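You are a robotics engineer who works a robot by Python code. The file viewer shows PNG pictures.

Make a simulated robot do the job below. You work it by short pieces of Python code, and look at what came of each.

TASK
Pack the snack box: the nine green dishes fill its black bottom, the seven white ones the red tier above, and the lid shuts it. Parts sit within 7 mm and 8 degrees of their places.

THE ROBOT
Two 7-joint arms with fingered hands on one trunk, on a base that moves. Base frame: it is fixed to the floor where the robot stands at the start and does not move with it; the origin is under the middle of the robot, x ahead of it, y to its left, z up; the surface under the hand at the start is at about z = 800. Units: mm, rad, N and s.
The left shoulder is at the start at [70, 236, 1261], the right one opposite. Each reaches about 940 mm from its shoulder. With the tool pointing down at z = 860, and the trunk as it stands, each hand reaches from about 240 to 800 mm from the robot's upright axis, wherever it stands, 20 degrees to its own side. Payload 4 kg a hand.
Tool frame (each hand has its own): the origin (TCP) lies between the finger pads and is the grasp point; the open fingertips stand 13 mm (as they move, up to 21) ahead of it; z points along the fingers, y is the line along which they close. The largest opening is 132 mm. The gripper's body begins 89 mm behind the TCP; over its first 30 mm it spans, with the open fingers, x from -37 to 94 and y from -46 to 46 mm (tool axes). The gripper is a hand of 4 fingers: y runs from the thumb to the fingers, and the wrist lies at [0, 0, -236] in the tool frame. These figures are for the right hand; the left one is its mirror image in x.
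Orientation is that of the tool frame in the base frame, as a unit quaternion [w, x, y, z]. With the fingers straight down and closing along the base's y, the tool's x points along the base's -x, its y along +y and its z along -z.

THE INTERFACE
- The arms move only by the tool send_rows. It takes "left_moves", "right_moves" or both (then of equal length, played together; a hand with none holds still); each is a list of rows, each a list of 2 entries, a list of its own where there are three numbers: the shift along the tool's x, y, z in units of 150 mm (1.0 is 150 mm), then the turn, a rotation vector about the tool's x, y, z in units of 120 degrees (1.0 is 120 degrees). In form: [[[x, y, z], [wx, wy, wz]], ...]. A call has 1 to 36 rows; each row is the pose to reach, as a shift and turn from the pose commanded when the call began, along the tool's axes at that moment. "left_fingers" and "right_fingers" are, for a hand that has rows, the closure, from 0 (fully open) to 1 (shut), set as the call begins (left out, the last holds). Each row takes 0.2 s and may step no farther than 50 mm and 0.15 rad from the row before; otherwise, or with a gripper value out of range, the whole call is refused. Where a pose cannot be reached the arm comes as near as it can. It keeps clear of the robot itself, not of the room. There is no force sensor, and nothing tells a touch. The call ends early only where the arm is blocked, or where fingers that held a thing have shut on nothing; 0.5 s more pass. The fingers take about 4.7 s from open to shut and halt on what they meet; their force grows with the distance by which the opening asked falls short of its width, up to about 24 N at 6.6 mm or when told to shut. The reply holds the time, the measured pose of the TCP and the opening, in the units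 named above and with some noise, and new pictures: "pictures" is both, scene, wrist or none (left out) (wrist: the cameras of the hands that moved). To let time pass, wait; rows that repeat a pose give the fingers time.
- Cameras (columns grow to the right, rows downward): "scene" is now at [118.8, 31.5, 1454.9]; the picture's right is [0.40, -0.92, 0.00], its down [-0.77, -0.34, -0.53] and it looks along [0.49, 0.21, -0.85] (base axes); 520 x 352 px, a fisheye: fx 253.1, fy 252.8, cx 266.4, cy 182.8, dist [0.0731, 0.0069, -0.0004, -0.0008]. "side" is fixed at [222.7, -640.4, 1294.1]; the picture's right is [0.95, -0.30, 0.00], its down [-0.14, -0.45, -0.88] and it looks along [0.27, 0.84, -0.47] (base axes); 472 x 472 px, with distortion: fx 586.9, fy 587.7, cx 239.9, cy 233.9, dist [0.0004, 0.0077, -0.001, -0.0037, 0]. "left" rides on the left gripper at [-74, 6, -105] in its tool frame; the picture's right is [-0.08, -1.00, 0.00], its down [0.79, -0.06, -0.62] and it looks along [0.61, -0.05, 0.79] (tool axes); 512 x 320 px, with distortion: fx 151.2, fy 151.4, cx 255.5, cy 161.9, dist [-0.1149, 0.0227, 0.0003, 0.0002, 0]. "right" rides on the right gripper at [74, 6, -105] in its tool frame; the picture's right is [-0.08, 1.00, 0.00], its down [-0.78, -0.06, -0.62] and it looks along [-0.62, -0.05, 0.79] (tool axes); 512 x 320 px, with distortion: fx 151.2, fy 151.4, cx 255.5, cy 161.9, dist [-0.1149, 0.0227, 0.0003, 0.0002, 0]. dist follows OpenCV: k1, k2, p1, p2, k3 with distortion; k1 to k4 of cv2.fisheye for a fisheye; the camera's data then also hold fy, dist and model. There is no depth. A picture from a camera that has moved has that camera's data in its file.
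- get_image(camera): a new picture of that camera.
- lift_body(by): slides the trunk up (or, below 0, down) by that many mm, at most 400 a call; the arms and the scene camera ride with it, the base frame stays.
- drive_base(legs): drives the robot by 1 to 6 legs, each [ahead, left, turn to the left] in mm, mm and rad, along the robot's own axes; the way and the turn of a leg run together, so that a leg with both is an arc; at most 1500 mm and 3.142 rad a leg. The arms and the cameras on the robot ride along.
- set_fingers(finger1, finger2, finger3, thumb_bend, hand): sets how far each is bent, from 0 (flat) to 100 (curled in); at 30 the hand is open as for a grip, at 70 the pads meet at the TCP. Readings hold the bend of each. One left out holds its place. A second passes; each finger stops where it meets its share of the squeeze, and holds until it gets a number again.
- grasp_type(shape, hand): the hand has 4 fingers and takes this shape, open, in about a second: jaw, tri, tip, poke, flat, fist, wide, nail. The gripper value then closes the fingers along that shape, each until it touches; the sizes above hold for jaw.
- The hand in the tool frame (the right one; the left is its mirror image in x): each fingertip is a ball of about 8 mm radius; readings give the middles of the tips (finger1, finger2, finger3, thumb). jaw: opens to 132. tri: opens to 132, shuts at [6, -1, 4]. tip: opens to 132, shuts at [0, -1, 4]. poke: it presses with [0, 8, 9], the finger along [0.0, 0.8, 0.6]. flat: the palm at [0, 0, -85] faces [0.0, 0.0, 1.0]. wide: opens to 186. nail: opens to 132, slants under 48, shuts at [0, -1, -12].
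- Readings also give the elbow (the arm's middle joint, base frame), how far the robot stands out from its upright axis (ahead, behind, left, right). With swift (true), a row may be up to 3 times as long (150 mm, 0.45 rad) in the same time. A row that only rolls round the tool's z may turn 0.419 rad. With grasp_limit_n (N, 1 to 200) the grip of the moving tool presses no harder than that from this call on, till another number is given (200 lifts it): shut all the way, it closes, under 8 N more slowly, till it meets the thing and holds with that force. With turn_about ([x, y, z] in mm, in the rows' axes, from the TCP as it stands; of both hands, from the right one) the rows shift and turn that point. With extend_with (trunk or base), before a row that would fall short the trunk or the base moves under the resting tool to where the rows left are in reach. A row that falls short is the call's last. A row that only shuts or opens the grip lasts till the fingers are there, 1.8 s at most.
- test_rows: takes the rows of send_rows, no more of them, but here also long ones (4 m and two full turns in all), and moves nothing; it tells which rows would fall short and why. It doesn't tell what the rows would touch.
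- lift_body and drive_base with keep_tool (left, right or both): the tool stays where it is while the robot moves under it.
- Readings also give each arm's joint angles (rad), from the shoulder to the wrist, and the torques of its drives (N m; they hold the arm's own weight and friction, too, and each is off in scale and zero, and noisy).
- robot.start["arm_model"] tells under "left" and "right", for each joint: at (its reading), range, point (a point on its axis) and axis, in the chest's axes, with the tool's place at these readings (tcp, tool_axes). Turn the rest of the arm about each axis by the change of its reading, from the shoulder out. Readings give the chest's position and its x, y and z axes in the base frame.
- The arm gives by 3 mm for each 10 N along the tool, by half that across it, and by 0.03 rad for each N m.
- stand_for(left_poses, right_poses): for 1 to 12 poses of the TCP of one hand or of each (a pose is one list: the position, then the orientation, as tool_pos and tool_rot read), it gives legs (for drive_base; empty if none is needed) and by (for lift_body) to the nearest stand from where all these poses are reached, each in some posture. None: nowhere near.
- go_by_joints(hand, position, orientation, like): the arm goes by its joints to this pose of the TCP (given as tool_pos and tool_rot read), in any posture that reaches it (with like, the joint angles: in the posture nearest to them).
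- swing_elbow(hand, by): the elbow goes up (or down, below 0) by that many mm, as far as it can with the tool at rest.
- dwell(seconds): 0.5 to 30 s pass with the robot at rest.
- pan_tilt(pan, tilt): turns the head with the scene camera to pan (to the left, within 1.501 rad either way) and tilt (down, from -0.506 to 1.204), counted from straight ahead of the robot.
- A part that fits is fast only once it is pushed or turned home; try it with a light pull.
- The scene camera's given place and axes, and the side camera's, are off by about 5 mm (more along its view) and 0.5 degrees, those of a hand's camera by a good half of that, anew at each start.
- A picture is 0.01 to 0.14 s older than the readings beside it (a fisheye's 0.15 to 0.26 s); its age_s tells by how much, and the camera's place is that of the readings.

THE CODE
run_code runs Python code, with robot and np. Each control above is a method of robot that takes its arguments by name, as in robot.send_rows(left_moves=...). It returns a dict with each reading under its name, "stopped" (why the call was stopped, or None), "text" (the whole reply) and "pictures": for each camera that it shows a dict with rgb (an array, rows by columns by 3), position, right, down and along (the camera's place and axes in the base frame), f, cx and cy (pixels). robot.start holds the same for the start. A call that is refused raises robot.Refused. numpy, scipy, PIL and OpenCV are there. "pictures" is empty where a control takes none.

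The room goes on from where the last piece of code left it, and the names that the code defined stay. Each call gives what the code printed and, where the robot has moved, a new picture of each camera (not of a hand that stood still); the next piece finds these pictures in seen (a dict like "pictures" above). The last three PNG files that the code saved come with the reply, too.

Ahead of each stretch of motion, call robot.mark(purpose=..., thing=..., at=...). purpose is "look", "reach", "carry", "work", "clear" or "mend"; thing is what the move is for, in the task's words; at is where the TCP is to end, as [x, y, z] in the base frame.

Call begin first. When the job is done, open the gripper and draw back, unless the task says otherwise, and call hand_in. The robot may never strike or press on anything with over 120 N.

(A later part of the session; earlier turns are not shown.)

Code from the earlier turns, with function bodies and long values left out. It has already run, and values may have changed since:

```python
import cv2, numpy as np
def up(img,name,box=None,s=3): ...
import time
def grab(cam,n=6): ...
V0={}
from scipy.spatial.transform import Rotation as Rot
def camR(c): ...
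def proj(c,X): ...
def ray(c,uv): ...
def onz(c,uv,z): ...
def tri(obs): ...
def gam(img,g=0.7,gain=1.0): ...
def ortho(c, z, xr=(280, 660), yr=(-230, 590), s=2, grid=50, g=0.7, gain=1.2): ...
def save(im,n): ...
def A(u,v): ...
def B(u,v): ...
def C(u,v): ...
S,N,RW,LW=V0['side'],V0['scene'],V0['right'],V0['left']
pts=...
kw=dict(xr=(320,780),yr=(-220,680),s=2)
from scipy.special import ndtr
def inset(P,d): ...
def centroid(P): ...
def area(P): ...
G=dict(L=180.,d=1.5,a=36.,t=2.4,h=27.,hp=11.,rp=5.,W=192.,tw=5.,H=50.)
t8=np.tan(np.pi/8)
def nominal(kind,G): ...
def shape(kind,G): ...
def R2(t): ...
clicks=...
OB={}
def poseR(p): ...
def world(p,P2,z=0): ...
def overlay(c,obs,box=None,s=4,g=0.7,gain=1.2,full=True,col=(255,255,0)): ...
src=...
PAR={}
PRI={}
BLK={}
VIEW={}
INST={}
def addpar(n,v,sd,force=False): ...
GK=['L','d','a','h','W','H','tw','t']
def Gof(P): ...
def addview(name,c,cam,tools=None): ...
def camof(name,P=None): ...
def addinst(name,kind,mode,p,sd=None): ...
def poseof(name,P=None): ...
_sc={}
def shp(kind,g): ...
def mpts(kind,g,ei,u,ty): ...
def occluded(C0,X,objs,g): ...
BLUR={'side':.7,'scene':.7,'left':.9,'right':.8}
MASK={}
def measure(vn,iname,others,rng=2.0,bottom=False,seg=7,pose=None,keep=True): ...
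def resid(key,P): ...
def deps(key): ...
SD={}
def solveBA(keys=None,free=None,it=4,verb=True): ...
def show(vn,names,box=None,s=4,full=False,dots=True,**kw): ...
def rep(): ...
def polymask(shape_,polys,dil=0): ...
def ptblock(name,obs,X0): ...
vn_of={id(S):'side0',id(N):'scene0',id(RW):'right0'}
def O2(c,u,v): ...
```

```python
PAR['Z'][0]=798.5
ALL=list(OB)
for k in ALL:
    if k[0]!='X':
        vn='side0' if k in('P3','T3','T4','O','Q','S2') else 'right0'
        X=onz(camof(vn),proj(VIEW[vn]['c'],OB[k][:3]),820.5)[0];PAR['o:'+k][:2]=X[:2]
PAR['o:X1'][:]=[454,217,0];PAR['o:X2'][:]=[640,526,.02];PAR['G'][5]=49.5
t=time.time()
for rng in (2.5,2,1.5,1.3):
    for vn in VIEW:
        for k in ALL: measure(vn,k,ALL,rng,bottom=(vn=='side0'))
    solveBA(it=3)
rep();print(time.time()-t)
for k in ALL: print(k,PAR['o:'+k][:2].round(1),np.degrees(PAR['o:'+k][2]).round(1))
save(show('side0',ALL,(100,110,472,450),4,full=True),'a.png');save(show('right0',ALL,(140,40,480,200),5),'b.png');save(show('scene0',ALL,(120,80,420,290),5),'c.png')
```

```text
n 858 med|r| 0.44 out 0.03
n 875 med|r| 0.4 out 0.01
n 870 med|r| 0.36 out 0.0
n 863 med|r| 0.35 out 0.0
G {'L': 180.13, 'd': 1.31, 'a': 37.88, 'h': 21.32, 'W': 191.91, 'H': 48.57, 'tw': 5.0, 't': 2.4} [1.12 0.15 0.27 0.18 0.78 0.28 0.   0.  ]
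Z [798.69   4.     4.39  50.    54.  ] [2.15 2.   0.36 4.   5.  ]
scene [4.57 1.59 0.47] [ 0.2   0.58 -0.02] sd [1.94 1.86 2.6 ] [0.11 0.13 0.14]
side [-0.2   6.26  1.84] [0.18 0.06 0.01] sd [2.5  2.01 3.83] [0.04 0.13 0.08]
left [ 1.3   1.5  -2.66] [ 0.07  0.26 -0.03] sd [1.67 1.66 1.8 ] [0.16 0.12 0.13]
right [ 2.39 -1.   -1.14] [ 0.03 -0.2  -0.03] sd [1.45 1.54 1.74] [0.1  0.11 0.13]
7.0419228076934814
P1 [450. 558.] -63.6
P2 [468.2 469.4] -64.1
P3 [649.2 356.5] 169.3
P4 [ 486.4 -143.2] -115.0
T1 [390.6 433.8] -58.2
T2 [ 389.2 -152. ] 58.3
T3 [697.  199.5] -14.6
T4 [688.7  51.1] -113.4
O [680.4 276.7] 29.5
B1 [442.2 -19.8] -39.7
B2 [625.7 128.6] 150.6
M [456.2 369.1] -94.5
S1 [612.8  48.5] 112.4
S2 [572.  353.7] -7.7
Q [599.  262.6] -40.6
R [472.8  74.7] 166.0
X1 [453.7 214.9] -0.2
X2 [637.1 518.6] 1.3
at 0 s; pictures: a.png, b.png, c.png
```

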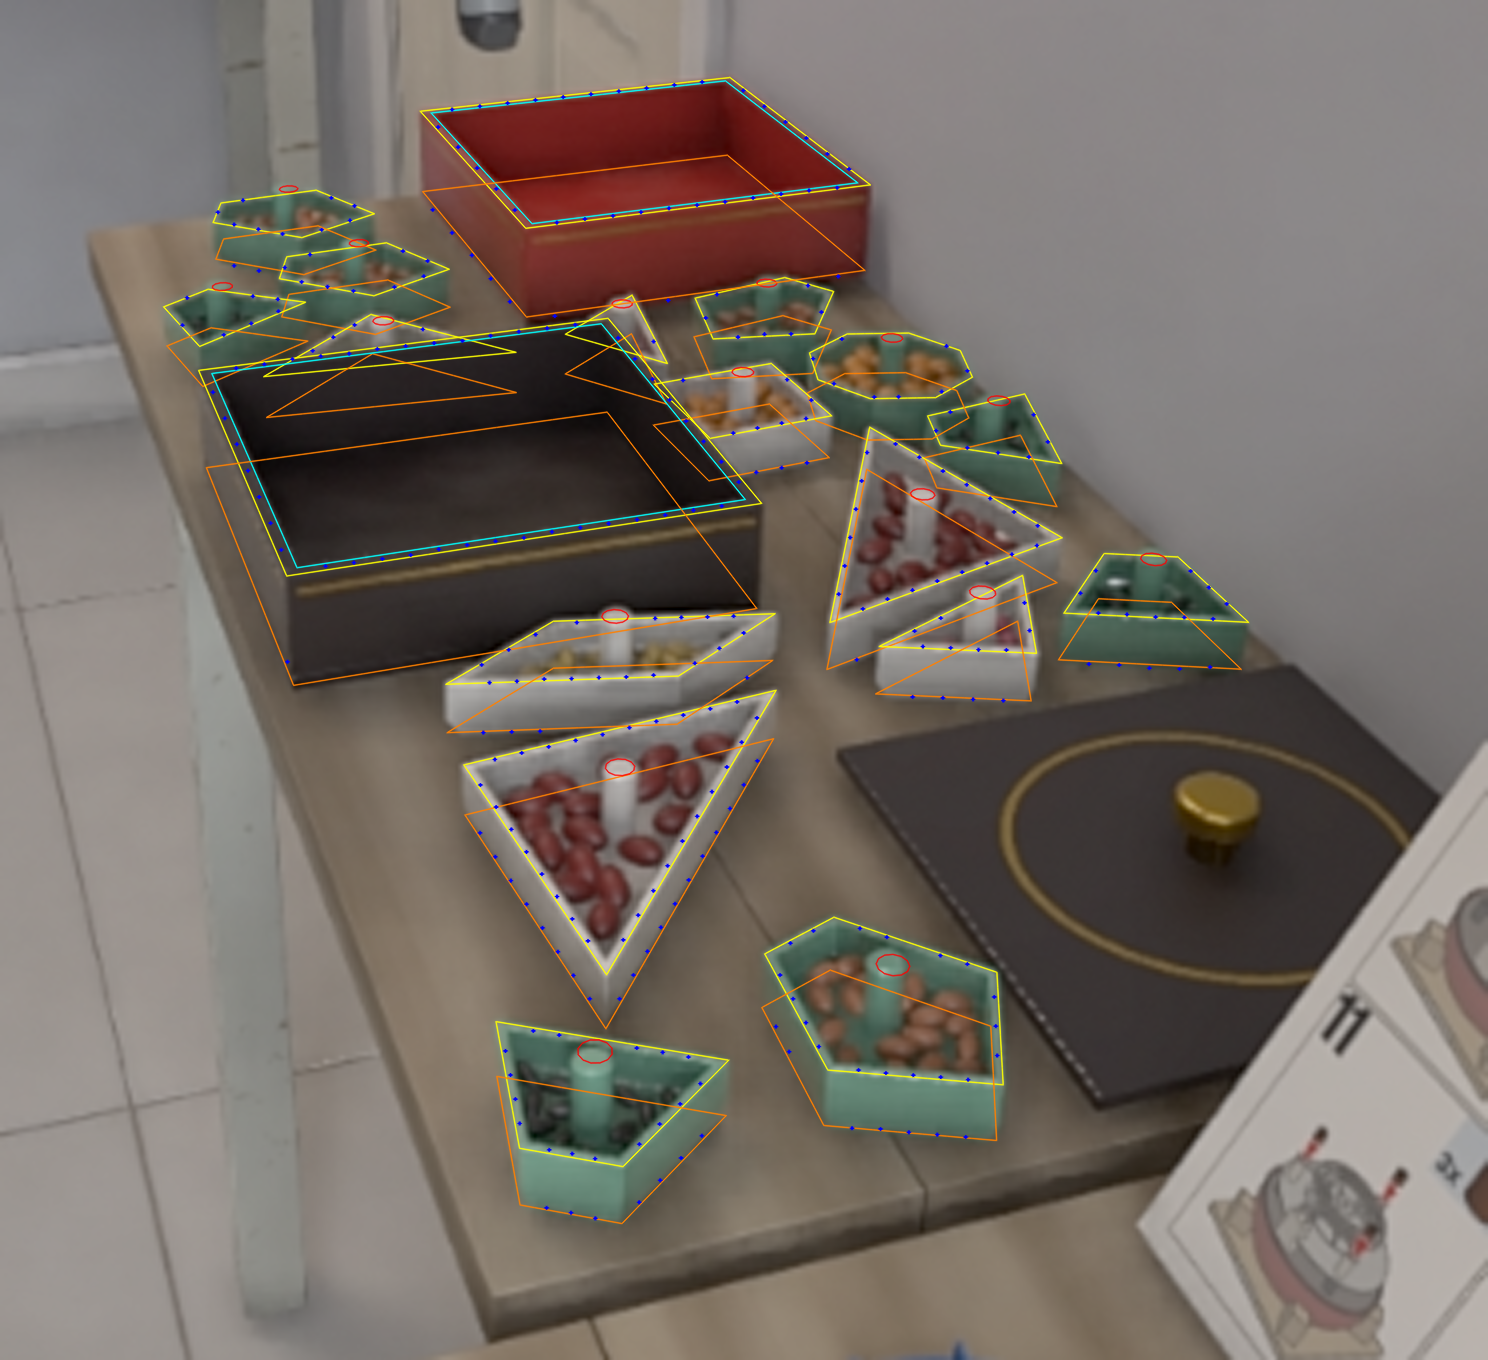

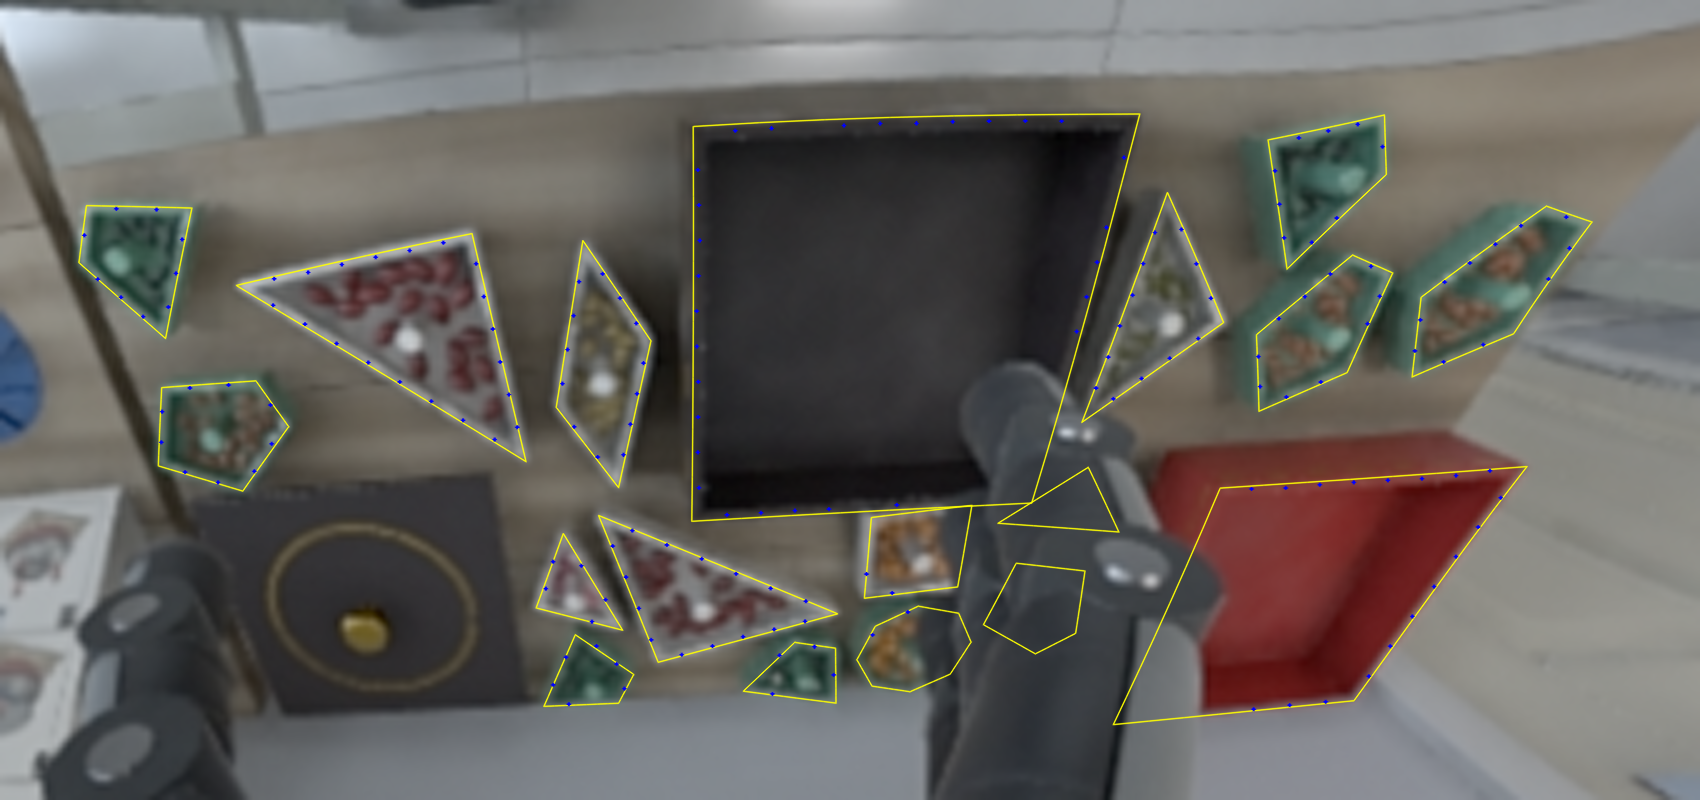

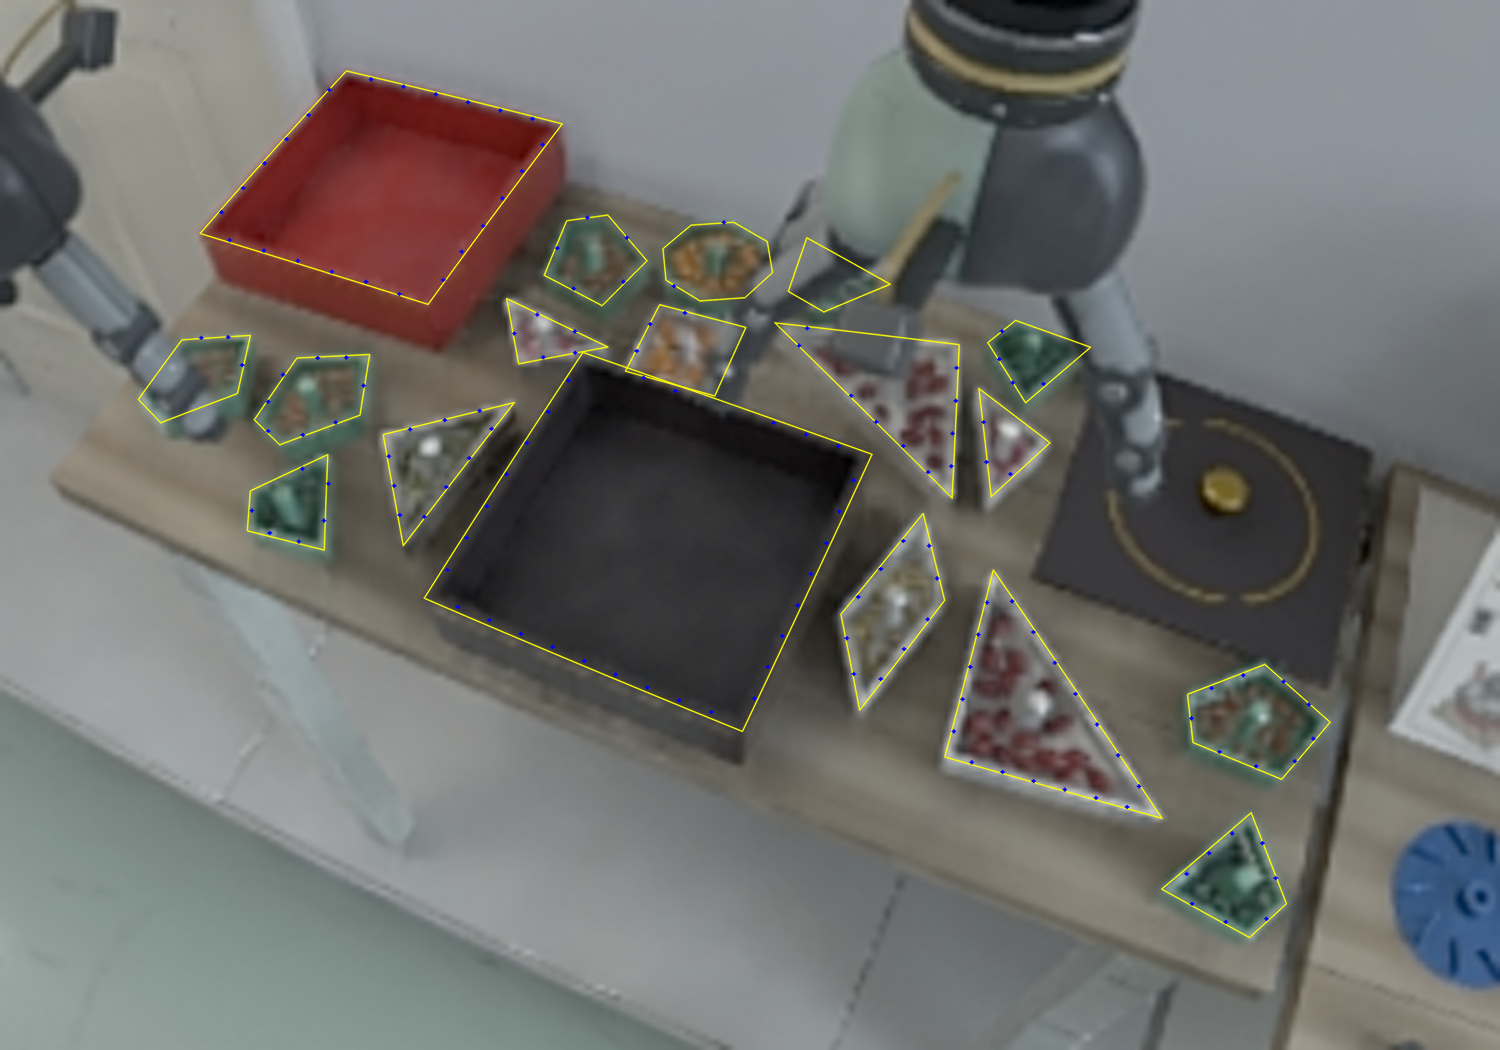

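```python
# move each shape's origin to its peg (mean of the corners)
for k in ALL:
    if k[0] in 'TP':
        o=PAR['o:'+k];o[:2]+=R2(o[2])@shape(k[0],G).mean(0)
    PRI['o:'+k][0][:]=PAR['o:'+k]
def shape(kind,G):
    if kind=='X': w=G['W']/2; return np.array([[-w,-w],[w,-w],[w,w],[-w,w]])
    P=nominal(kind,G); return inset(P,G['d'])-P.mean(0)
_sc.clear()
for k in [k for k in BLK if k[1].startswith('p:')]: del BLK[k]
solveBA()
def crop(c,box,s,name=None,g=.7,gain=1.2):
    im=overlay(c,{},box,s,g,gain)
    if name: save(im,name)
    return im
crop(S,(0,0,472,260),3.5,'a.png');crop(N,None,3,'b.png');crop(RW,None,3,'c.png')
```

```text
n 751 med|r| 0.37 out 0.0
at 0 s; pictures: a.png, b.png, c.png
```

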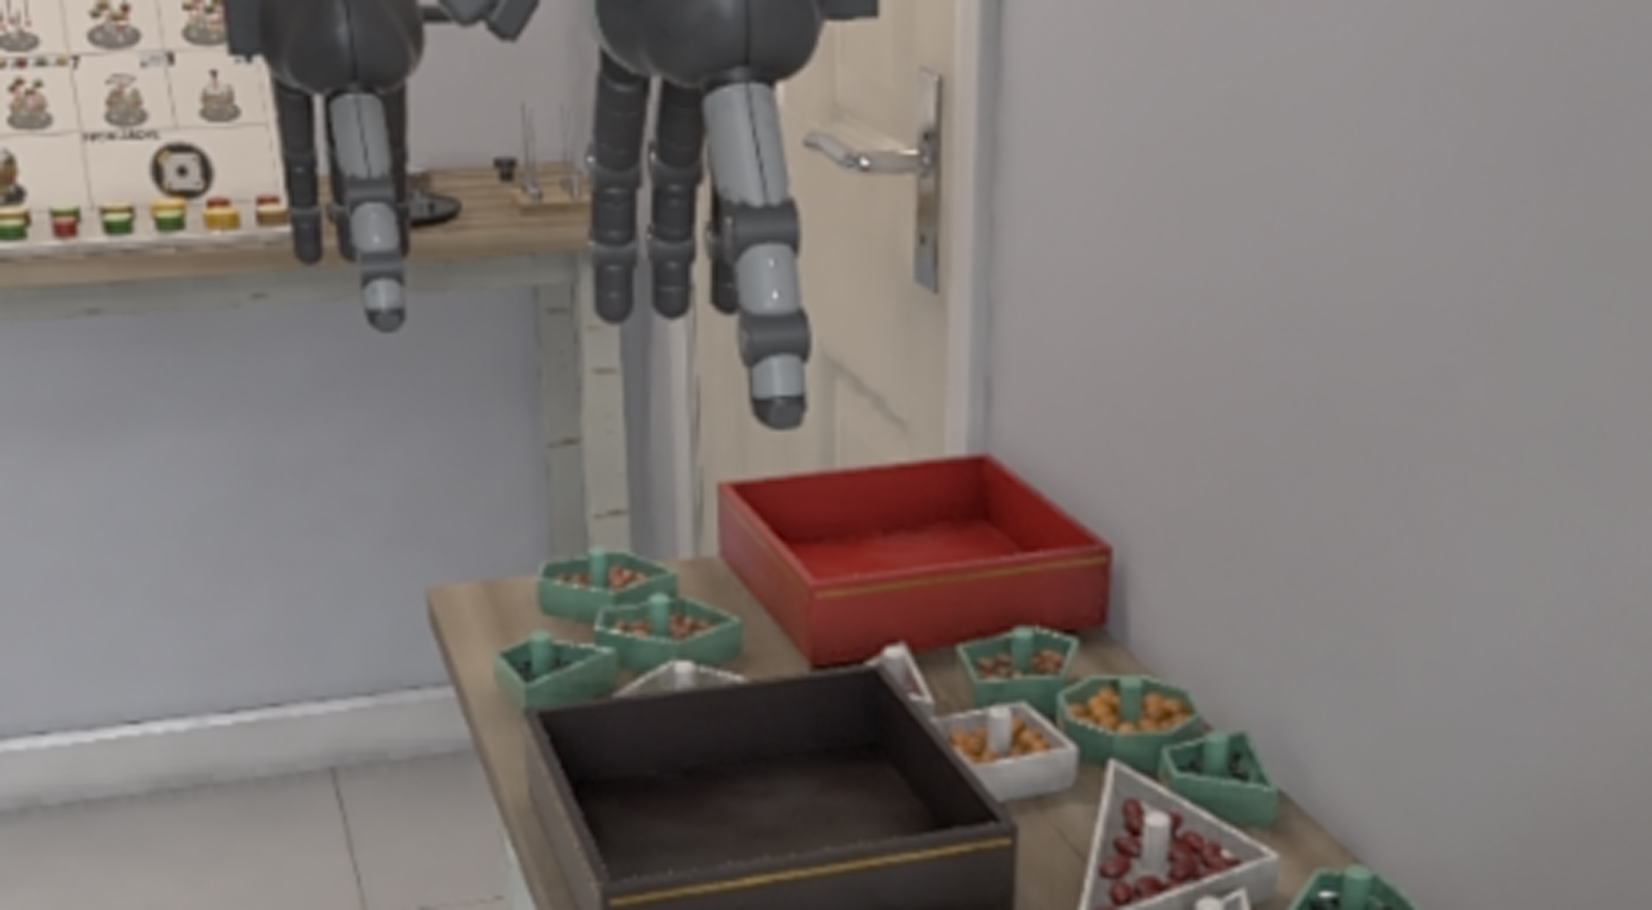

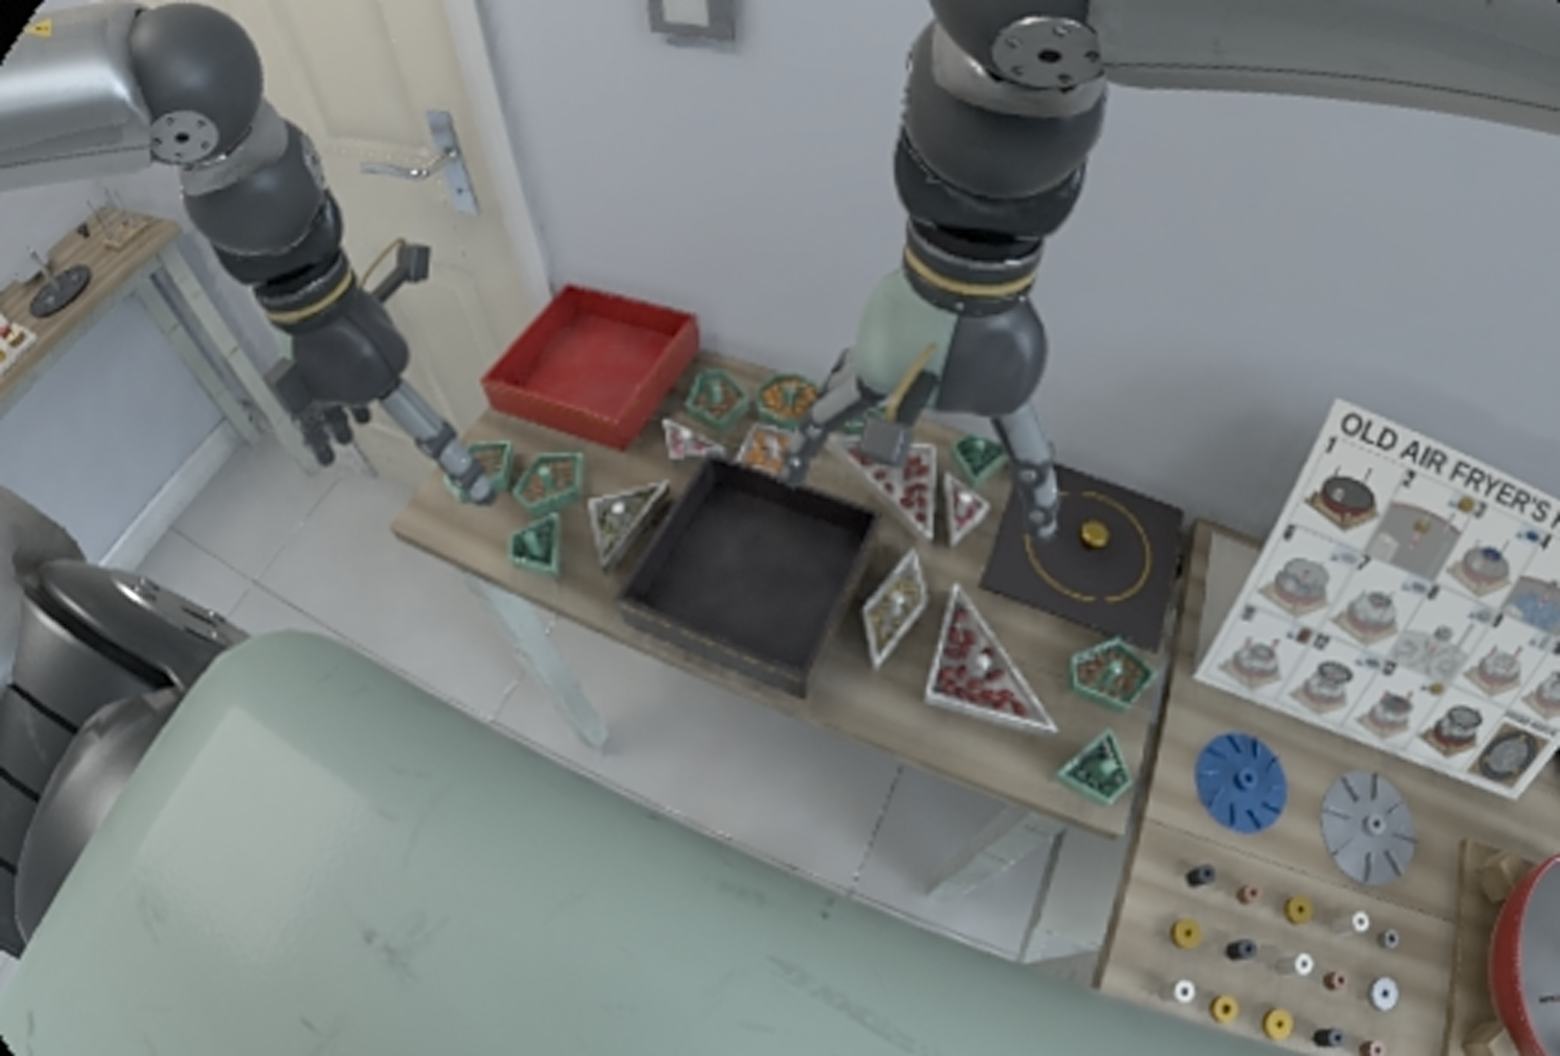

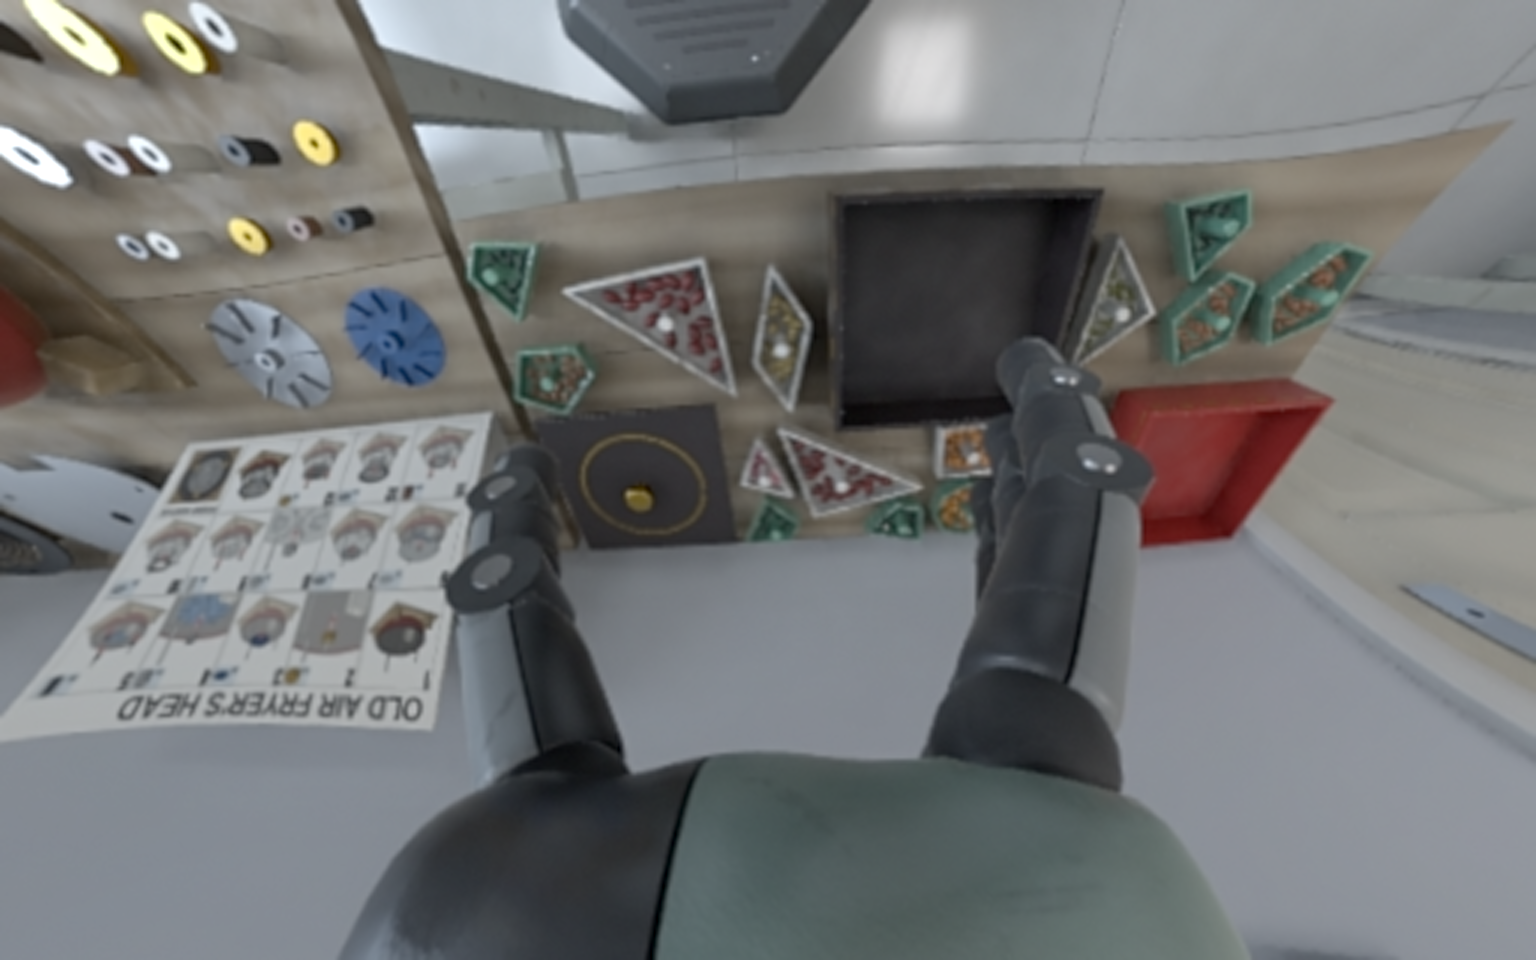

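```python
cS,cN,cR=camof('side0'),camof('scene0'),camof('right0')
def U(s,*uv): return (np.array(uv)+.5)/s-.5
print('plate top',tri([(cS,U(3.5,930,68)),(cN,U(3,438,111))]))
print('plate bot',tri([(cS,U(3.5,928,292)),(cN,U(3,468,212)),(cR,U(3,1415,586))]))
def vline(obs):
    Am=[];b=[]
    for c,uv in obs:
        v=ray(c,uv)[0][:2];n=np.array([-v[1],v[0]]);n/=np.linalg.norm(n);Am.append(n);b.append(n@c['position'][:2])
    return np.linalg.lstsq(np.array(Am),np.array(b),rcond=None)[0]
print('frame/wall',vline([(cS,U(3.5,1000,30)),(cS,U(3.5,985,420)),(cN,U(3,483,10)),(cN,U(3,551,280))]))
print('poster TL',tri([(cN,U(3,1338,399)),(cR,U(3,435,729))]))
print('poster BL',tri([(cN,U(3,1195,678)),(cR,U(3,493,412)),(cS,A(1140,1225))]))
print('tab2 far',tri([(cN,U(3,1197,522)),(cR,U(3,568,551))]))
print('tab2 near',onz(cN,U(3,1099,985),835))
print('table far edge',onz(cS,[A(1100,495),A(900,315),A(1270,650)],798.7))
for x in (750,770):
  for uv in [(650,28),(735,40)]:
    v=ray(cN,U(3,*uv))[0];print('switch',cN['position']+v*(x-cN['position'][0])/v[0])
print('leg foot',onz(cN,[U(3,597,745)],0), 'base', onz(cR,[U(3,668,122),U(3,785,112),U(3,565,35)],50))
print('lid',onz(cS,[A(838,752),A(1295,663),A(1100,1098)],806.5),onz(cN,[B(1035,577),B(1373,453),B(1328,682)],806.5))
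print('knob',tri([(cS,A(1216,795)),(cN,B(1226,488)),(cR,C(290,507))]), tri([(cS,A(838,752)),(cN,B(1035,577)),(cR,C(393,379))]))
AM=robot.start['arm_model']
def fk(hand,q,allp=False):
    m=AM[hand];R=np.eye(3);t=np.zeros(3);ps=[];ax=[]
    for i in range(7):
        p=np.array(m['point'][i]);a=np.array(m['axis'][i]);a/=np.linalg.norm(a)
        ps.append(R@p+t);ax.append(R@a)
        Ri=cv2.Rodrigues(a*(q[i]-m['at'][i]))[0];t=R@(p-Ri@p)+t;R=R@Ri
    return R@np.array(m['tcp'])+t,R@np.array(m['tool_axes']).T,np.array(ps),np.array(ax)
for h in AM:
    ps=np.array(AM[h]['point']);print(h,np.linalg.norm(np.diff(ps,axis=0),axis=1).round(1),np.linalg.norm(ps[3]-ps[1]))
R0=np.diag([-1.,1,-1])
def Rz(d): return Rot.from_euler('z',d,degrees=True).as_matrix()
def Rt(psi): return Rz(psi)@R0
def quat(R): q=Rot.from_matrix(R).as_quat();return [q[3],q[0],q[1],q[2]]
def fromq(q): return Rot.from_quat([q[1],q[2],q[3],q[0]]).as_matrix()
r=robot.stand_for(left_poses=[[635,612,845]+quat(Rt(180)),[454,308,900]+quat(Rt(180))],right_poses=[[639,425,845]+quat(Rt(0)),[454,121,900]+quat(Rt(0))]);print(r)
```

```text
plate top (array([ 737.33019122,  763.34164291, 1079.20683155]), [array([-0.2,  0.2]), array([ 0. , -0.2])])
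plate bot (array([745.1802646 , 777.24292125, 922.89800412]), [array([ 0.3, -0.2]), array([ 0.1, -0. ]), array([ 0.3, -0.4])])
frame/wall [745.58070208 658.13681859]
poster TL (array([ 681.51824096, -236.20162244, 1057.0970408 ]), [array([-0. , -0.4]), array([-0.2, -0.4])])
poster BL (array([ 523.97426301, -232.03865615,  800.49012098]), [array([-0.4, -0.2]), array([-0.4,  0.2]), array([-0.2,  0.6])])
tab2 far (array([ 701.42924263, -201.24489576,  825.95285652]), [array([ 0.2, -1. ]), array([-0.2, -0.9])])
tab2 near [[ 207.2845437  -196.64409658  835.        ]]
table far edge [[732.75265585 163.14358081 798.7       ]
 [732.82095246 372.77036575 798.7       ]
 [731.90554021  25.83325245 798.7       ]]
switch [ 750.          452.02154495 1194.72977879]
switch [ 750.          361.88115366 1192.64468373]
switch [ 770.          465.51210386 1186.50348493]
switch [ 770.          372.51127669 1184.35222331]
leg foot [[383.51321912 570.75450027   0.        ]] base [[ 249.97065595 -131.72355313   50.        ]
 [ 254.91829037  112.70771832   50.        ]
 [  80.28515231 -307.54077846   50.        ]]
lid [[ 534.55081847    2.16238505  806.5       ]
 [ 727.69160441    3.91460996  806.5       ]
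 [ 535.47235893 -188.04016204  806.5       ]] [[ 534.04188281    3.3169732   806.5       ]
 [ 722.4689977  -190.43001267  806.5       ]
 [ 536.30695585 -185.6956442   806.5       ]]
knob (array([629.98573987, -91.67318078, 829.63576637]), [array([-0.3,  0.2]), array([ 0.1, -0. ]), array([0.1, 0.1])]) (array([535.25046868,   4.39033461, 804.43513902]), [array([-0.3,  0.3]), array([-0.4, -0.1]), array([-0.4,  0.2])])
left [ 73.2 104.2 245.2 281.9  78.5  55. ] 348.7962872508823
right [ 73.3 104.2 245.2 281.9  78.5  55. ] 348.7248198795147
{'stopped': None, 'text': 'legs: [[150.0, 300.0, 0.0], [0.0, 0.0, 0.262]]\nby: 100.0', 'legs': [[150.0, 300.0, 0.0], [0.0, 0.0, 0.262]], 'by': 100.0, 'pictures': {}}
at 0 s; pictures: scene, side
```

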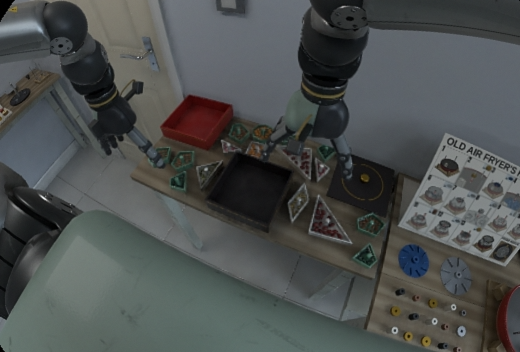

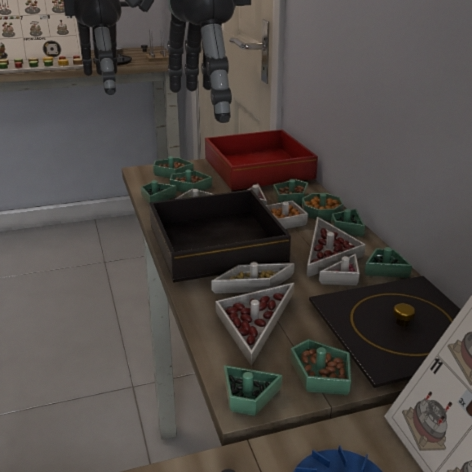

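```python
def ik(hand,p,R,q0,it=80,mid=0.0):
    rg=np.array(AM[hand]['range']);q=np.array(q0,float);c=rg.mean(1);hw=(rg[:,1]-rg[:,0])/2
    for k in range(it):
        t,Rr,ps,ax=fk(hand,q)
        e=np.r_[(p-t)/300,cv2.Rodrigues(R@Rr.T)[0].ravel()]
        J=np.vstack([np.cross(ax,t-ps).T/300,ax.T])
        u=(q-c)/hw;Wi=np.diag(1/(1+30*u**12))
        Jp=Wi@J.T@np.linalg.inv(J@Wi@J.T+1e-4*np.eye(6))
        dq=Jp@e
        if k<it-12: dq+=(np.eye(7)-np.linalg.pinv(J)@J)@(-mid*u**7*np.array([1,1,1,1,1,1,0]))
        m=np.abs(dq).max()
        if m>.2: dq*=.2/m
        q=q+dq;q[:6]=np.clip(q[:6],rg[:6,0]+.02,rg[:6,1]-.02)
        if m<1e-4: break
    t,Rr,ps,ax=fk(hand,q)
    return q,np.linalg.norm(p-t),ps[3]
T_={'right':[(389,-152,838),(486,-143,838),(690,52,838),(694,200,838),(680,277,838),(390,215,840),(510,272,900),(400,272,950),(639,425,845),(639,425,920),(630,-92,830)],
'left':[(390,434,838),(450,558,838),(649,356,838),(680,277,838),(694,200,838),(400,160,840),(510,160,900),(400,160,950),(635,612,845),(454,308,900)]}
for st in [(80,290,0),(110,300,0),(110,300,80)]:
    print(st);ch=np.array([st[0],st[1],1261+st[2]])
    for h in T_:
        for p in T_[h]:
            q,e,el=ik(h,np.array(p)-ch,Rt(0),AM[h]['at'],mid=.2)
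            print(' ',h,p,q.round(2),round(e,1),(el+ch).round(0),'psi0',round(np.degrees(q[6])*(1 if h=='right' else -1)))
print(onz(cN,U(3,175,232),800))
```

```text
(80, 290, 0)
  right (389, -152, 838) [ 1.17  1.59 -1.59  2.18 -1.22 -0.23  0.55] 0.0 [ 168. -296. 1251.] psi0 31
  right (486, -143, 838) [ 1.46  1.34 -1.81  1.92 -1.26 -0.14  0.56] 0.0 [ 256. -279. 1241.] psi0 32
  right (690, 52, 838) [ 1.57  0.51 -1.96  1.25 -1.2   0.12  0.77] 0.0 [ 465.  -91. 1249.] psi0 44
  right (694, 200, 838) [ 1.56  0.17 -1.98  1.1  -1.2   0.18  0.97] 0.0 [ 494.   21. 1247.] psi0 55
  right (680, 277, 838) [ 1.55 -0.   -1.99  1.02 -1.2   0.2   1.06] 0.0 [ 494.   81. 1243.] psi0 61
  right (390, 215, 840) [ 1.63  0.3  -2.06  2.26 -1.17 -0.24  1.9 ] 0.0 [ 487.  -24. 1267.] psi0 109
  right (510, 272, 900) [ 1.8   0.19 -2.    1.9  -1.14  0.1   1.68] 0.0 [ 487.   14. 1329.] psi0 96
  right (400, 272, 950) [ 1.97  0.16 -1.93  2.28 -1.09  0.12  2.08] 0.0 [ 471.   27. 1388.] psi0 119
  right (639, 425, 845) [ 1.52 -0.38 -2.06  0.67 -1.23  0.34  1.15] 22.5 [ 458.  207. 1232.] psi0 66
  right (639, 425, 920) [ 1.73 -0.37 -2.08  0.85 -1.23  0.48  1.27] 0.0 [ 459.  205. 1296.] psi0 73
  right (630, -92, 830) [ 1.54  0.89 -1.91  1.44 -1.21  0.03  0.55] 0.0 [ 388. -199. 1243.] psi0 32
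  left (390, 434, 838) [-1.13  2.55  0.76  2.4  -0.87 -0.28 -1.38] 86.4 [ 428.  700. 1370.] psi0 79
  left (450, 558, 838) [-1.09  2.43  0.46  2.24 -0.73 -0.14 -1.88] 0.0 [ 402.  738. 1364.] psi0 108
  left (649, 356, 838) [-1.13  2.55  0.88  1.6  -0.88  0.2  -1.78] 211.0 [ 428.  698. 1373.] psi0 102
  left (680, 277, 838) [-1.13  2.55  0.94  1.51 -0.9   0.23 -1.71] 292.0 [ 428.  697. 1374.] psi0 98
  left (694, 200, 838) [-1.13  2.55  0.99  1.47 -0.91  0.23 -1.62] 363.4 [ 428.  696. 1376.] psi0 93
  left (400, 160, 840) [-1.13  2.55  1.16  2.2  -1.02 -0.15 -0.89] 314.9 [ 427.  694. 1380.] psi0 51
  left (510, 160, 900) [-1.13  2.55  1.2   1.92 -1.06  0.1  -1.2 ] 288.1 [ 427.  694. 1382.] psi0 69
  left (400, 160, 950) [-1.13  2.55  1.35  2.19 -1.14  0.11 -0.88] 248.6 [ 425.  693. 1386.] psi0 50
  left (635, 612, 845) [-1.13  2.55  0.48  1.6  -0.69  0.31 -2.15] 28.6 [ 426.  706. 1363.] psi0 123
  left (454, 308, 900) [-1.13  2.55  1.11  2.19 -1.06  0.02 -1.25] 142.7 [ 427.  695. 1379.] psi0 72
(110, 300, 0)
  right (389, -152, 838) [ 1.07  1.69 -1.54  2.23 -1.16 -0.23  0.5 ] 0.0 [ 169. -287. 1266.] psi0 29
  right (486, -143, 838) [ 1.39  1.43 -1.74  1.99 -1.26 -0.17  0.54] 0.0 [ 255. -277. 1241.] psi0 31
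  right (690, 52, 838) [ 1.58  0.6  -1.96  1.41 -1.2   0.07  0.82] 0.0 [ 481. -109. 1252.] psi0 47
  right (694, 200, 838) [ 1.58  0.26 -1.98  1.3  -1.18  0.12  1.06] 0.0 [ 520.    0. 1253.] psi0 61
  right (680, 277, 838) [ 1.58  0.09 -1.98  1.23 -1.18  0.14  1.17] 0.0 [ 526.   61. 1252.] psi0 67
  right (390, 215, 840) [ 1.62  0.29 -2.08  2.35 -1.17 -0.3   1.99] 0.0 [ 518.  -11. 1264.] psi0 114
  right (510, 272, 900) [ 1.81  0.22 -2.    2.02 -1.13  0.06  1.76] 0.0 [ 515.   15. 1331.] psi0 101
  right (400, 272, 950) [ 1.98  0.15 -1.92  2.38 -1.09  0.09  2.18] 0.0 [ 500.   39. 1391.] psi0 125
  right (639, 425, 845) [ 1.55 -0.29 -1.97  0.95 -1.23  0.21  1.28] 0.0 [ 501.  190. 1242.] psi0 74
  right (639, 425, 920) [ 1.76 -0.27 -2.01  1.1  -1.21  0.38  1.4 ] 0.0 [ 500.  183. 1309.] psi0 80
  right (630, -92, 830) [ 1.53  0.98 -1.9   1.56 -1.21 -0.02  0.57] 0.0 [ 394. -210. 1243.] psi0 33
  left (390, 434, 838) [-1.13  2.55  0.79  2.47 -0.9  -0.34 -1.26] 103.3 [ 458.  709. 1370.] psi0 72
  left (450, 558, 838) [-1.1   2.44  0.46  2.33 -0.73 -0.21 -1.82] 0.0 [ 434.  747. 1361.] psi0 104
  left (649, 356, 838) [-1.13  2.55  0.9   1.69 -0.89  0.15 -1.71] 201.8 [ 458.  708. 1373.] psi0 98
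  left (680, 277, 838) [-1.13  2.55  0.96  1.59 -0.91  0.19 -1.65] 282.4 [ 458.  707. 1375.] psi0 94
  left (694, 200, 838) [-1.13  2.55  1.01  1.54 -0.92  0.19 -1.56] 354.7 [ 458.  706. 1376.] psi0 89
  left (400, 160, 840) [-1.13  2.55  1.18  2.27 -1.04 -0.19 -0.77] 326.3 [ 457.  704. 1381.] psi0 44
  left (510, 160, 900) [-1.13  2.55  1.22  1.99 -1.07  0.07 -1.11] 291.5 [ 457.  704. 1382.] psi0 64
  left (400, 160, 950) [-1.13  2.55  1.38  2.25 -1.14  0.09 -0.77] 258.0 [ 455.  702. 1387.] psi0 44
  left (635, 612, 845) [-1.13  2.55  0.47  1.72 -0.69  0.24 -2.1 ] 6.2 [ 456.  716. 1363.] psi0 120
  left (454, 308, 900) [-1.13  2.55  1.14  2.26 -1.07 -0.02 -1.14] 150.4 [ 457.  704. 1380.] psi0 65
(110, 300, 80)
  right (389, -152, 838) [ 0.89  1.57 -1.61  2.08 -0.92 -0.33  0.4 ] 0.0 [ 202. -285. 1318.] psi0 23
  right (486, -143, 838) [ 1.09  1.34 -1.65  1.85 -1.07 -0.24  0.45] 0.0 [ 273. -269. 1288.] psi0 26
  right (690, 52, 838) [ 1.36  0.56 -1.85  1.24 -1.15 -0.05  0.7 ] 0.0 [ 480.  -95. 1268.] psi0 40
  right (694, 200, 838) [ 1.37  0.22 -1.89  1.11 -1.17 -0.02  0.91] 0.0 [ 514.   14. 1264.] psi0 52
  right (680, 277, 838) [ 1.36  0.05 -1.9   1.02 -1.18 -0.01  1.01] 0.0 [ 516.   74. 1260.] psi0 58
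  right (390, 215, 840) [ 1.34  0.34 -2.07  2.16 -1.19 -0.49  1.78] 0.0 [ 502.  -27. 1251.] psi0 102
  right (510, 272, 900) [ 1.58  0.21 -2.01  1.89 -1.15 -0.12  1.65] 0.0 [ 523.   16. 1331.] psi0 94
  right (400, 272, 950) [ 1.74  0.12 -2.02  2.28 -1.13 -0.14  2.09] 0.0 [ 523.   50. 1386.] psi0 120
  right (639, 425, 845) [ 1.3  -0.35 -1.87  0.65 -1.25  0.    1.05] 0.0 [ 479.  211. 1248.] psi0 60
  right (639, 425, 920) [ 1.53 -0.29 -1.97  0.94 -1.24  0.2   1.27] 0.0 [ 500.  191. 1318.] psi0 73
  right (630, -92, 830) [ 1.28  0.92 -1.76  1.4  -1.12 -0.1   0.47] 0.0 [ 400. -196. 1268.] psi0 27
  left (390, 434, 838) [-1.13  2.55  0.64  2.37 -0.73 -0.5  -1.38] 185.9 [ 457.  712. 1447.] psi0 79
  left (450, 558, 838) [-1.13  2.55  0.32  2.19 -0.47 -0.3  -1.85] 83.1 [ 455.  720. 1440.] psi0 106
  left (649, 356, 838) [-1.13  2.55  0.78  1.67 -0.73  0.07 -1.7 ] 267.1 [ 458.  710. 1450.] psi0 97
  left (680, 277, 838) [-1.13  2.55  0.85  1.59 -0.77  0.1  -1.62] 340.2 [ 458.  708. 1452.] psi0 93
  left (694, 200, 838) [-1.13  2.55  0.91  1.55 -0.79  0.1  -1.54] 407.1 [ 458.  707. 1454.] psi0 88
  left (400, 160, 840) [-1.13  2.55  1.05  2.26 -0.97 -0.38 -0.79] 389.7 [ 457.  705. 1457.] psi0 45
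  left (510, 160, 900) [-1.13  2.55  1.1   2.   -0.96 -0.08 -1.11] 340.8 [ 457.  705. 1459.] psi0 64
  left (400, 160, 950) [-1.13  2.55  1.23  2.26 -1.06 -0.11 -0.77] 305.3 [ 456.  703. 1463.] psi0 44
  left (635, 612, 845) [-1.13  2.55  0.38  1.63 -0.5   0.19 -2.06] 106.0 [ 455.  718. 1441.] psi0 118
  left (454, 308, 900) [-1.13  2.55  0.97  2.22 -0.94 -0.19 -1.19] 210.4 [ 458.  706. 1455.] psi0 68
[[ 688.33908873 1609.77809915  800.        ]]
at 0 s; pictures: none, as the robot has not moved
```

```python
src2=r'''
LOG=[robot.start];LAST=dict(robot.start)
CMD={h:[np.array(robot.start[h+'_tool_pos'],float),fromq(robot.start[h+'_tool_rot'])] for h in('left','right')}
def upd(r):
    LAST.update({k:v for k,v in r.items()});LOG.append({k:v for k,v in r.items() if k!='pictures'});return r
def meas(h): return np.array(LAST[h+'_tool_pos'],float),fromq(LAST[h+'_tool_rot'])
def psiof(R): return np.degrees(np.arctan2(-R[0,1],R[1,1]))
def RT(psi,tilt=0.): return Rt(psi)@Rot.from_euler('y',tilt,degrees=True).as_matrix()
def plan(W,smooth=1.6,wmax=.135):
    # W: hand -> list of (pos, psi(deg, unwrapped), tilt(deg), mm per row)
    hs=list(W);n=len(W[hs[0]]);K={};res={}
    for h in hs:
        K[h]=np.array([np.r_[CMD[h][0],PSI[h],TILT[h]]]+[np.r_[w[0],w[1],w[2]] for w in W[h]],float)
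        res[h]=Rot.from_matrix(RT(PSI[h],TILT[h]).T@CMD[h][1]).as_rotvec()
    T=[0]
    for i in range(n):
        T.append(T[-1]+max([1e-3]+[max(np.linalg.norm(K[h][i+1,:3]-K[h][i,:3])/W[h][i][3],np.radians(np.linalg.norm(K[h][i+1,3:]-K[h][i,3:]))/wmax) for h in hs]))
    N=int(np.ceil(T[-1]+smooth-.3));ts=np.arange(1,N+1)/N*(T[-1]+smooth);out={}
    for h in hs:
        ps=[]
        for t in ts:
            tt=np.linspace(t-smooth,t,41);v=np.array([np.interp(tt,T,K[h][:,j]).mean() for j in range(5)])
            ps.append((v[:3],RT(v[3],v[4])@Rot.from_rotvec(res[h]*(1-t/ts[-1])).as_matrix()))
        out[h]=ps
    return out
def torows(h,ps):
    p0,R0_=CMD[h]
    return [[(R0_.T@(p-p0)/150).tolist(),(Rot.from_matrix(R0_.T@R).as_rotvec()/np.radians(120)).tolist()] for p,R in ps]
def state(h):
    p,R=meas(h);e=Rot.from_matrix(R@CMD[h][1].T).as_rotvec()
    print(h,'t',LAST['clock'],'pos',p,'err',(p-CMD[h][0]).round(1),'rot err',np.degrees(e).round(2),'grip',LAST[h+'_grip_width'],'q',np.round(LAST[h+'_joint angles'],2),'stopped',LAST['stopped'])
def go(W,fingers={},test=False,smooth=1.6,**kw):
    P_=plan(W,smooth);a={h+'_moves':torows(h,P_[h]) for h in P_}
    if test:
        r=robot.test_rows(**a);print(len(list(a.values())[0]),'rows',r['text']);return r
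    for h,f in fingers.items(): a[h+'_fingers']=float(f)
    r=upd(robot.send_rows(**a,**kw))
    for h in W:
        CMD[h]=[P_[h][-1][0].copy(),P_[h][-1][1].copy()];PSI[h]=W[h][-1][1];TILT[h]=W[h][-1][2];state(h)
    if r['stopped']: print(r['text']);raise RuntimeError('stopped')
    return r
def grip(fingers,n=1,**kw):
    a={}
    for h,f in fingers.items(): a[h+'_moves']=[[[0,0,0],[0,0,0]]]*n;a[h+'_fingers']=float(f)
    r=upd(robot.send_rows(**a,**kw))
    for h in fingers: state(h);print(' tips',LAST[h+'_fingertips'],LAST[h+'_bend'])
    return r
def clo(w): return 1-w/132.
NV=[0]
def look(cams,n=5):
    NV[0]+=1;out=[]
    for c in cams:
        q,_=grab(c,n if c in('left','right') else 2)
        addview(c+str(NV[0]),q,c,tools={h:meas(h)+(np.array(LAST[h+'_fingertips']),) for h in('left','right')});out.append(c+str(NV[0]))
    return out
'''
exec(src2);PSI={'left':0.,'right':0.};TILT={'left':0.,'right':0.}
p=poseof('T2');print(p)
W={'right':[([p[0],p[1]+25,935],50,0,35),([p[0],p[1],868],58.3,0,22)]}
go(W,test=True)
robot.mark(purpose='reach',thing='green trapezoid dish',at=[float(p[0]),float(p[1]),834.])
upd(robot.grasp_type(shape='tip',hand='right'));print(LAST['right_fingertips'],LAST['right_bend'])
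r=go(W,{'right':clo(30)});print(r['text'])
```

```text
[ 387.72692528 -155.15138099  819.82996801    1.0166874     0.            0.        ]
12 rows every row is in reach
right fingertips at the last pose, as now bent (base frame): [[312.0, -135.0, 863.0], [324.0, -116.0, 863.0], [336.0, -96.0, 863.0], [451.0, -194.0, 864.0]]
[[23.2, 99.9, -9.7], [0.0, 74.4, 5.7], [-23.0, 99.6, -9.1], [-0.4, -76.4, 3.9]] [4.0, 30.0, 4.0, 25.0]
right t 4.0 pos [ 387.7 -153.3  866.4] err [-0.   1.9 -1.6] rot err [ 0.2   0.11 -0.25] grip 29.8 q [ 1.85  0.56 -2.21  2.22 -1.03 -0.09  0.55] stopped None
clock: 4.0
left_tool_pos: [315.2, 431.6, 1047.6]
left_tool_rot: [-0.001, 0.0, 1.0, -0.001]
left_grip_width: 132.2
left_shape: jaw
left_bend: [30.0, 30.0, 30.0, 30.0]
left_fingertips: [[-23.2, 73.8, 4.7], [0.1, 73.8, 4.5], [23.1, 74.4, 4.9], [0.5, -75.6, 3.6]]
left_joint angles: [0.227, 2.204, -0.271, 2.388, -1.1, 0.412, -2.386]
left_joint torques: [3.58, 12.37, 6.14, -3.05, -0.12, 0.05, -0.06]
left_elbow: [55.2, 520.3, 1460.1]
right_tool_pos: [387.7, -153.3, 866.4]
right_tool_rot: [0.0, -0.485, 0.874, 0.002]
right_grip_width: 29.8
right_shape: tip
right_bend: [1.0, 61.0, 1.0, 61.0]
right_fingertips: [[23.7, 102.2, -12.3], [0.5, 23.1, 4.8], [-23.2, 101.9, -12.5], [-0.2, -25.1, 4.5]]
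right_joint angles: [1.847, 0.555, -2.21, 2.218, -1.035, -0.094, 0.548]
right_joint torques: [16.34, -2.36, 6.28, 0.44, -0.03, 0.24, 0.16]
right_elbow: [372.3, -396.6, 1325.6]
right joints allow a turn about the tool's z of: [2.443, -3.491]
trunk travel left (down, up): [-740.0, 200.0]
robot x, y, heading: [1.5, 2.3, -0.002]
stands out: [451.0, 288.0, 606.0, 475.0]
chest position: [3.0, 2.0, 1260.1]
chest axes: [[1.0, 0.0, -0.0024], [0.0, 1.0, -0.001], [0.0024, 0.001, 1.0]]
head pan, tilt: [0.415, 1.004]
at 4 s; pictures: scene, right, side
```

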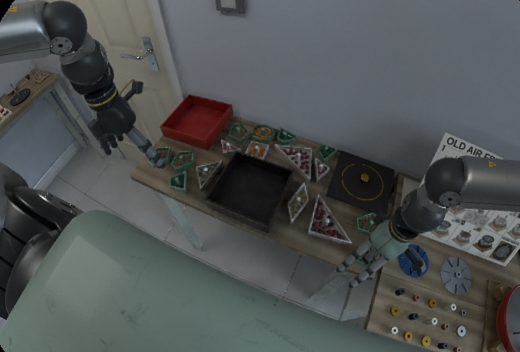

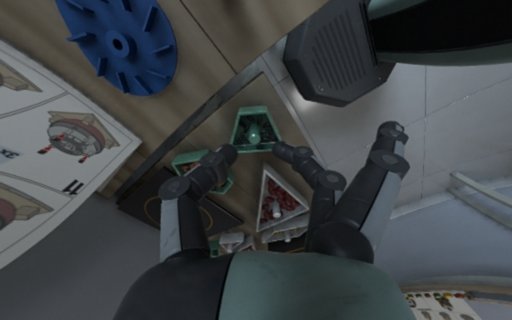

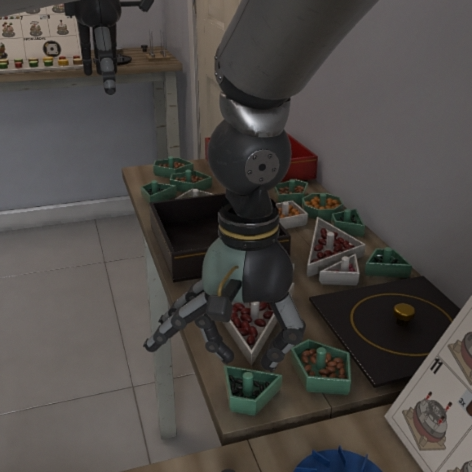

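```python
vs=look(['right','side','scene']);print(vs)
for vn in ['right0','right1']:
    c=VIEW[vn]['c'];p,R=(np.array(robot.start['right_tool_pos']),fromq(robot.start['right_tool_rot'])) if vn=='right0' else meas('right')
    print((c['position']-p)@R,(VIEW[vn]['R']@R).round(4))
print(VIEW['scene1']['c']['position'])
def tipsdraw(im,vn,box,s,h='right'):
    c=camof(vn);p,R,tp=VIEW[vn]['tools'][h]
    for X in tp@R.T+p:
        d=X-c['position'];d/=np.linalg.norm(d);a=np.cross(d,[0.3,.2,1]);a/=np.linalg.norm(a);b=np.cross(d,a)
        uv=(proj(c,[X+8*(a*np.cos(t)+b*np.sin(t)) for t in np.linspace(0,6.283,24)])-box[:2]+.5)*s-.5
        cv2.polylines(im,[np.round(uv*16).astype(np.int32)],True,(0,255,255),1,cv2.LINE_AA,4)
    return im
b=(130,230,370,430);save(tipsdraw(show('side1',['T2','P4'],b,6,True,gain=1.5),'side1',b,6),'a.png')
b=(130,70,430,280);save(tipsdraw(show('right1',ALL,b,5,False,gain=1.5),'right1',b,5),'b.png')
```

```text
['right1', 'side1', 'scene1']
[  74.91107274    5.37785451 -105.47274464] [[-0.0785  0.9969 -0.0023]
 [-0.784  -0.0631 -0.6176]
 [-0.6158 -0.0467  0.7865]]
[  75.99314537    5.76822876 -105.42821916] [[-0.077   0.997   0.0025]
 [-0.7853 -0.0591 -0.6162]
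 [-0.6143 -0.0494  0.7875]]
[ 118.8   30.2 1454.4]
at 4 s; pictures: a.png, b.png
```

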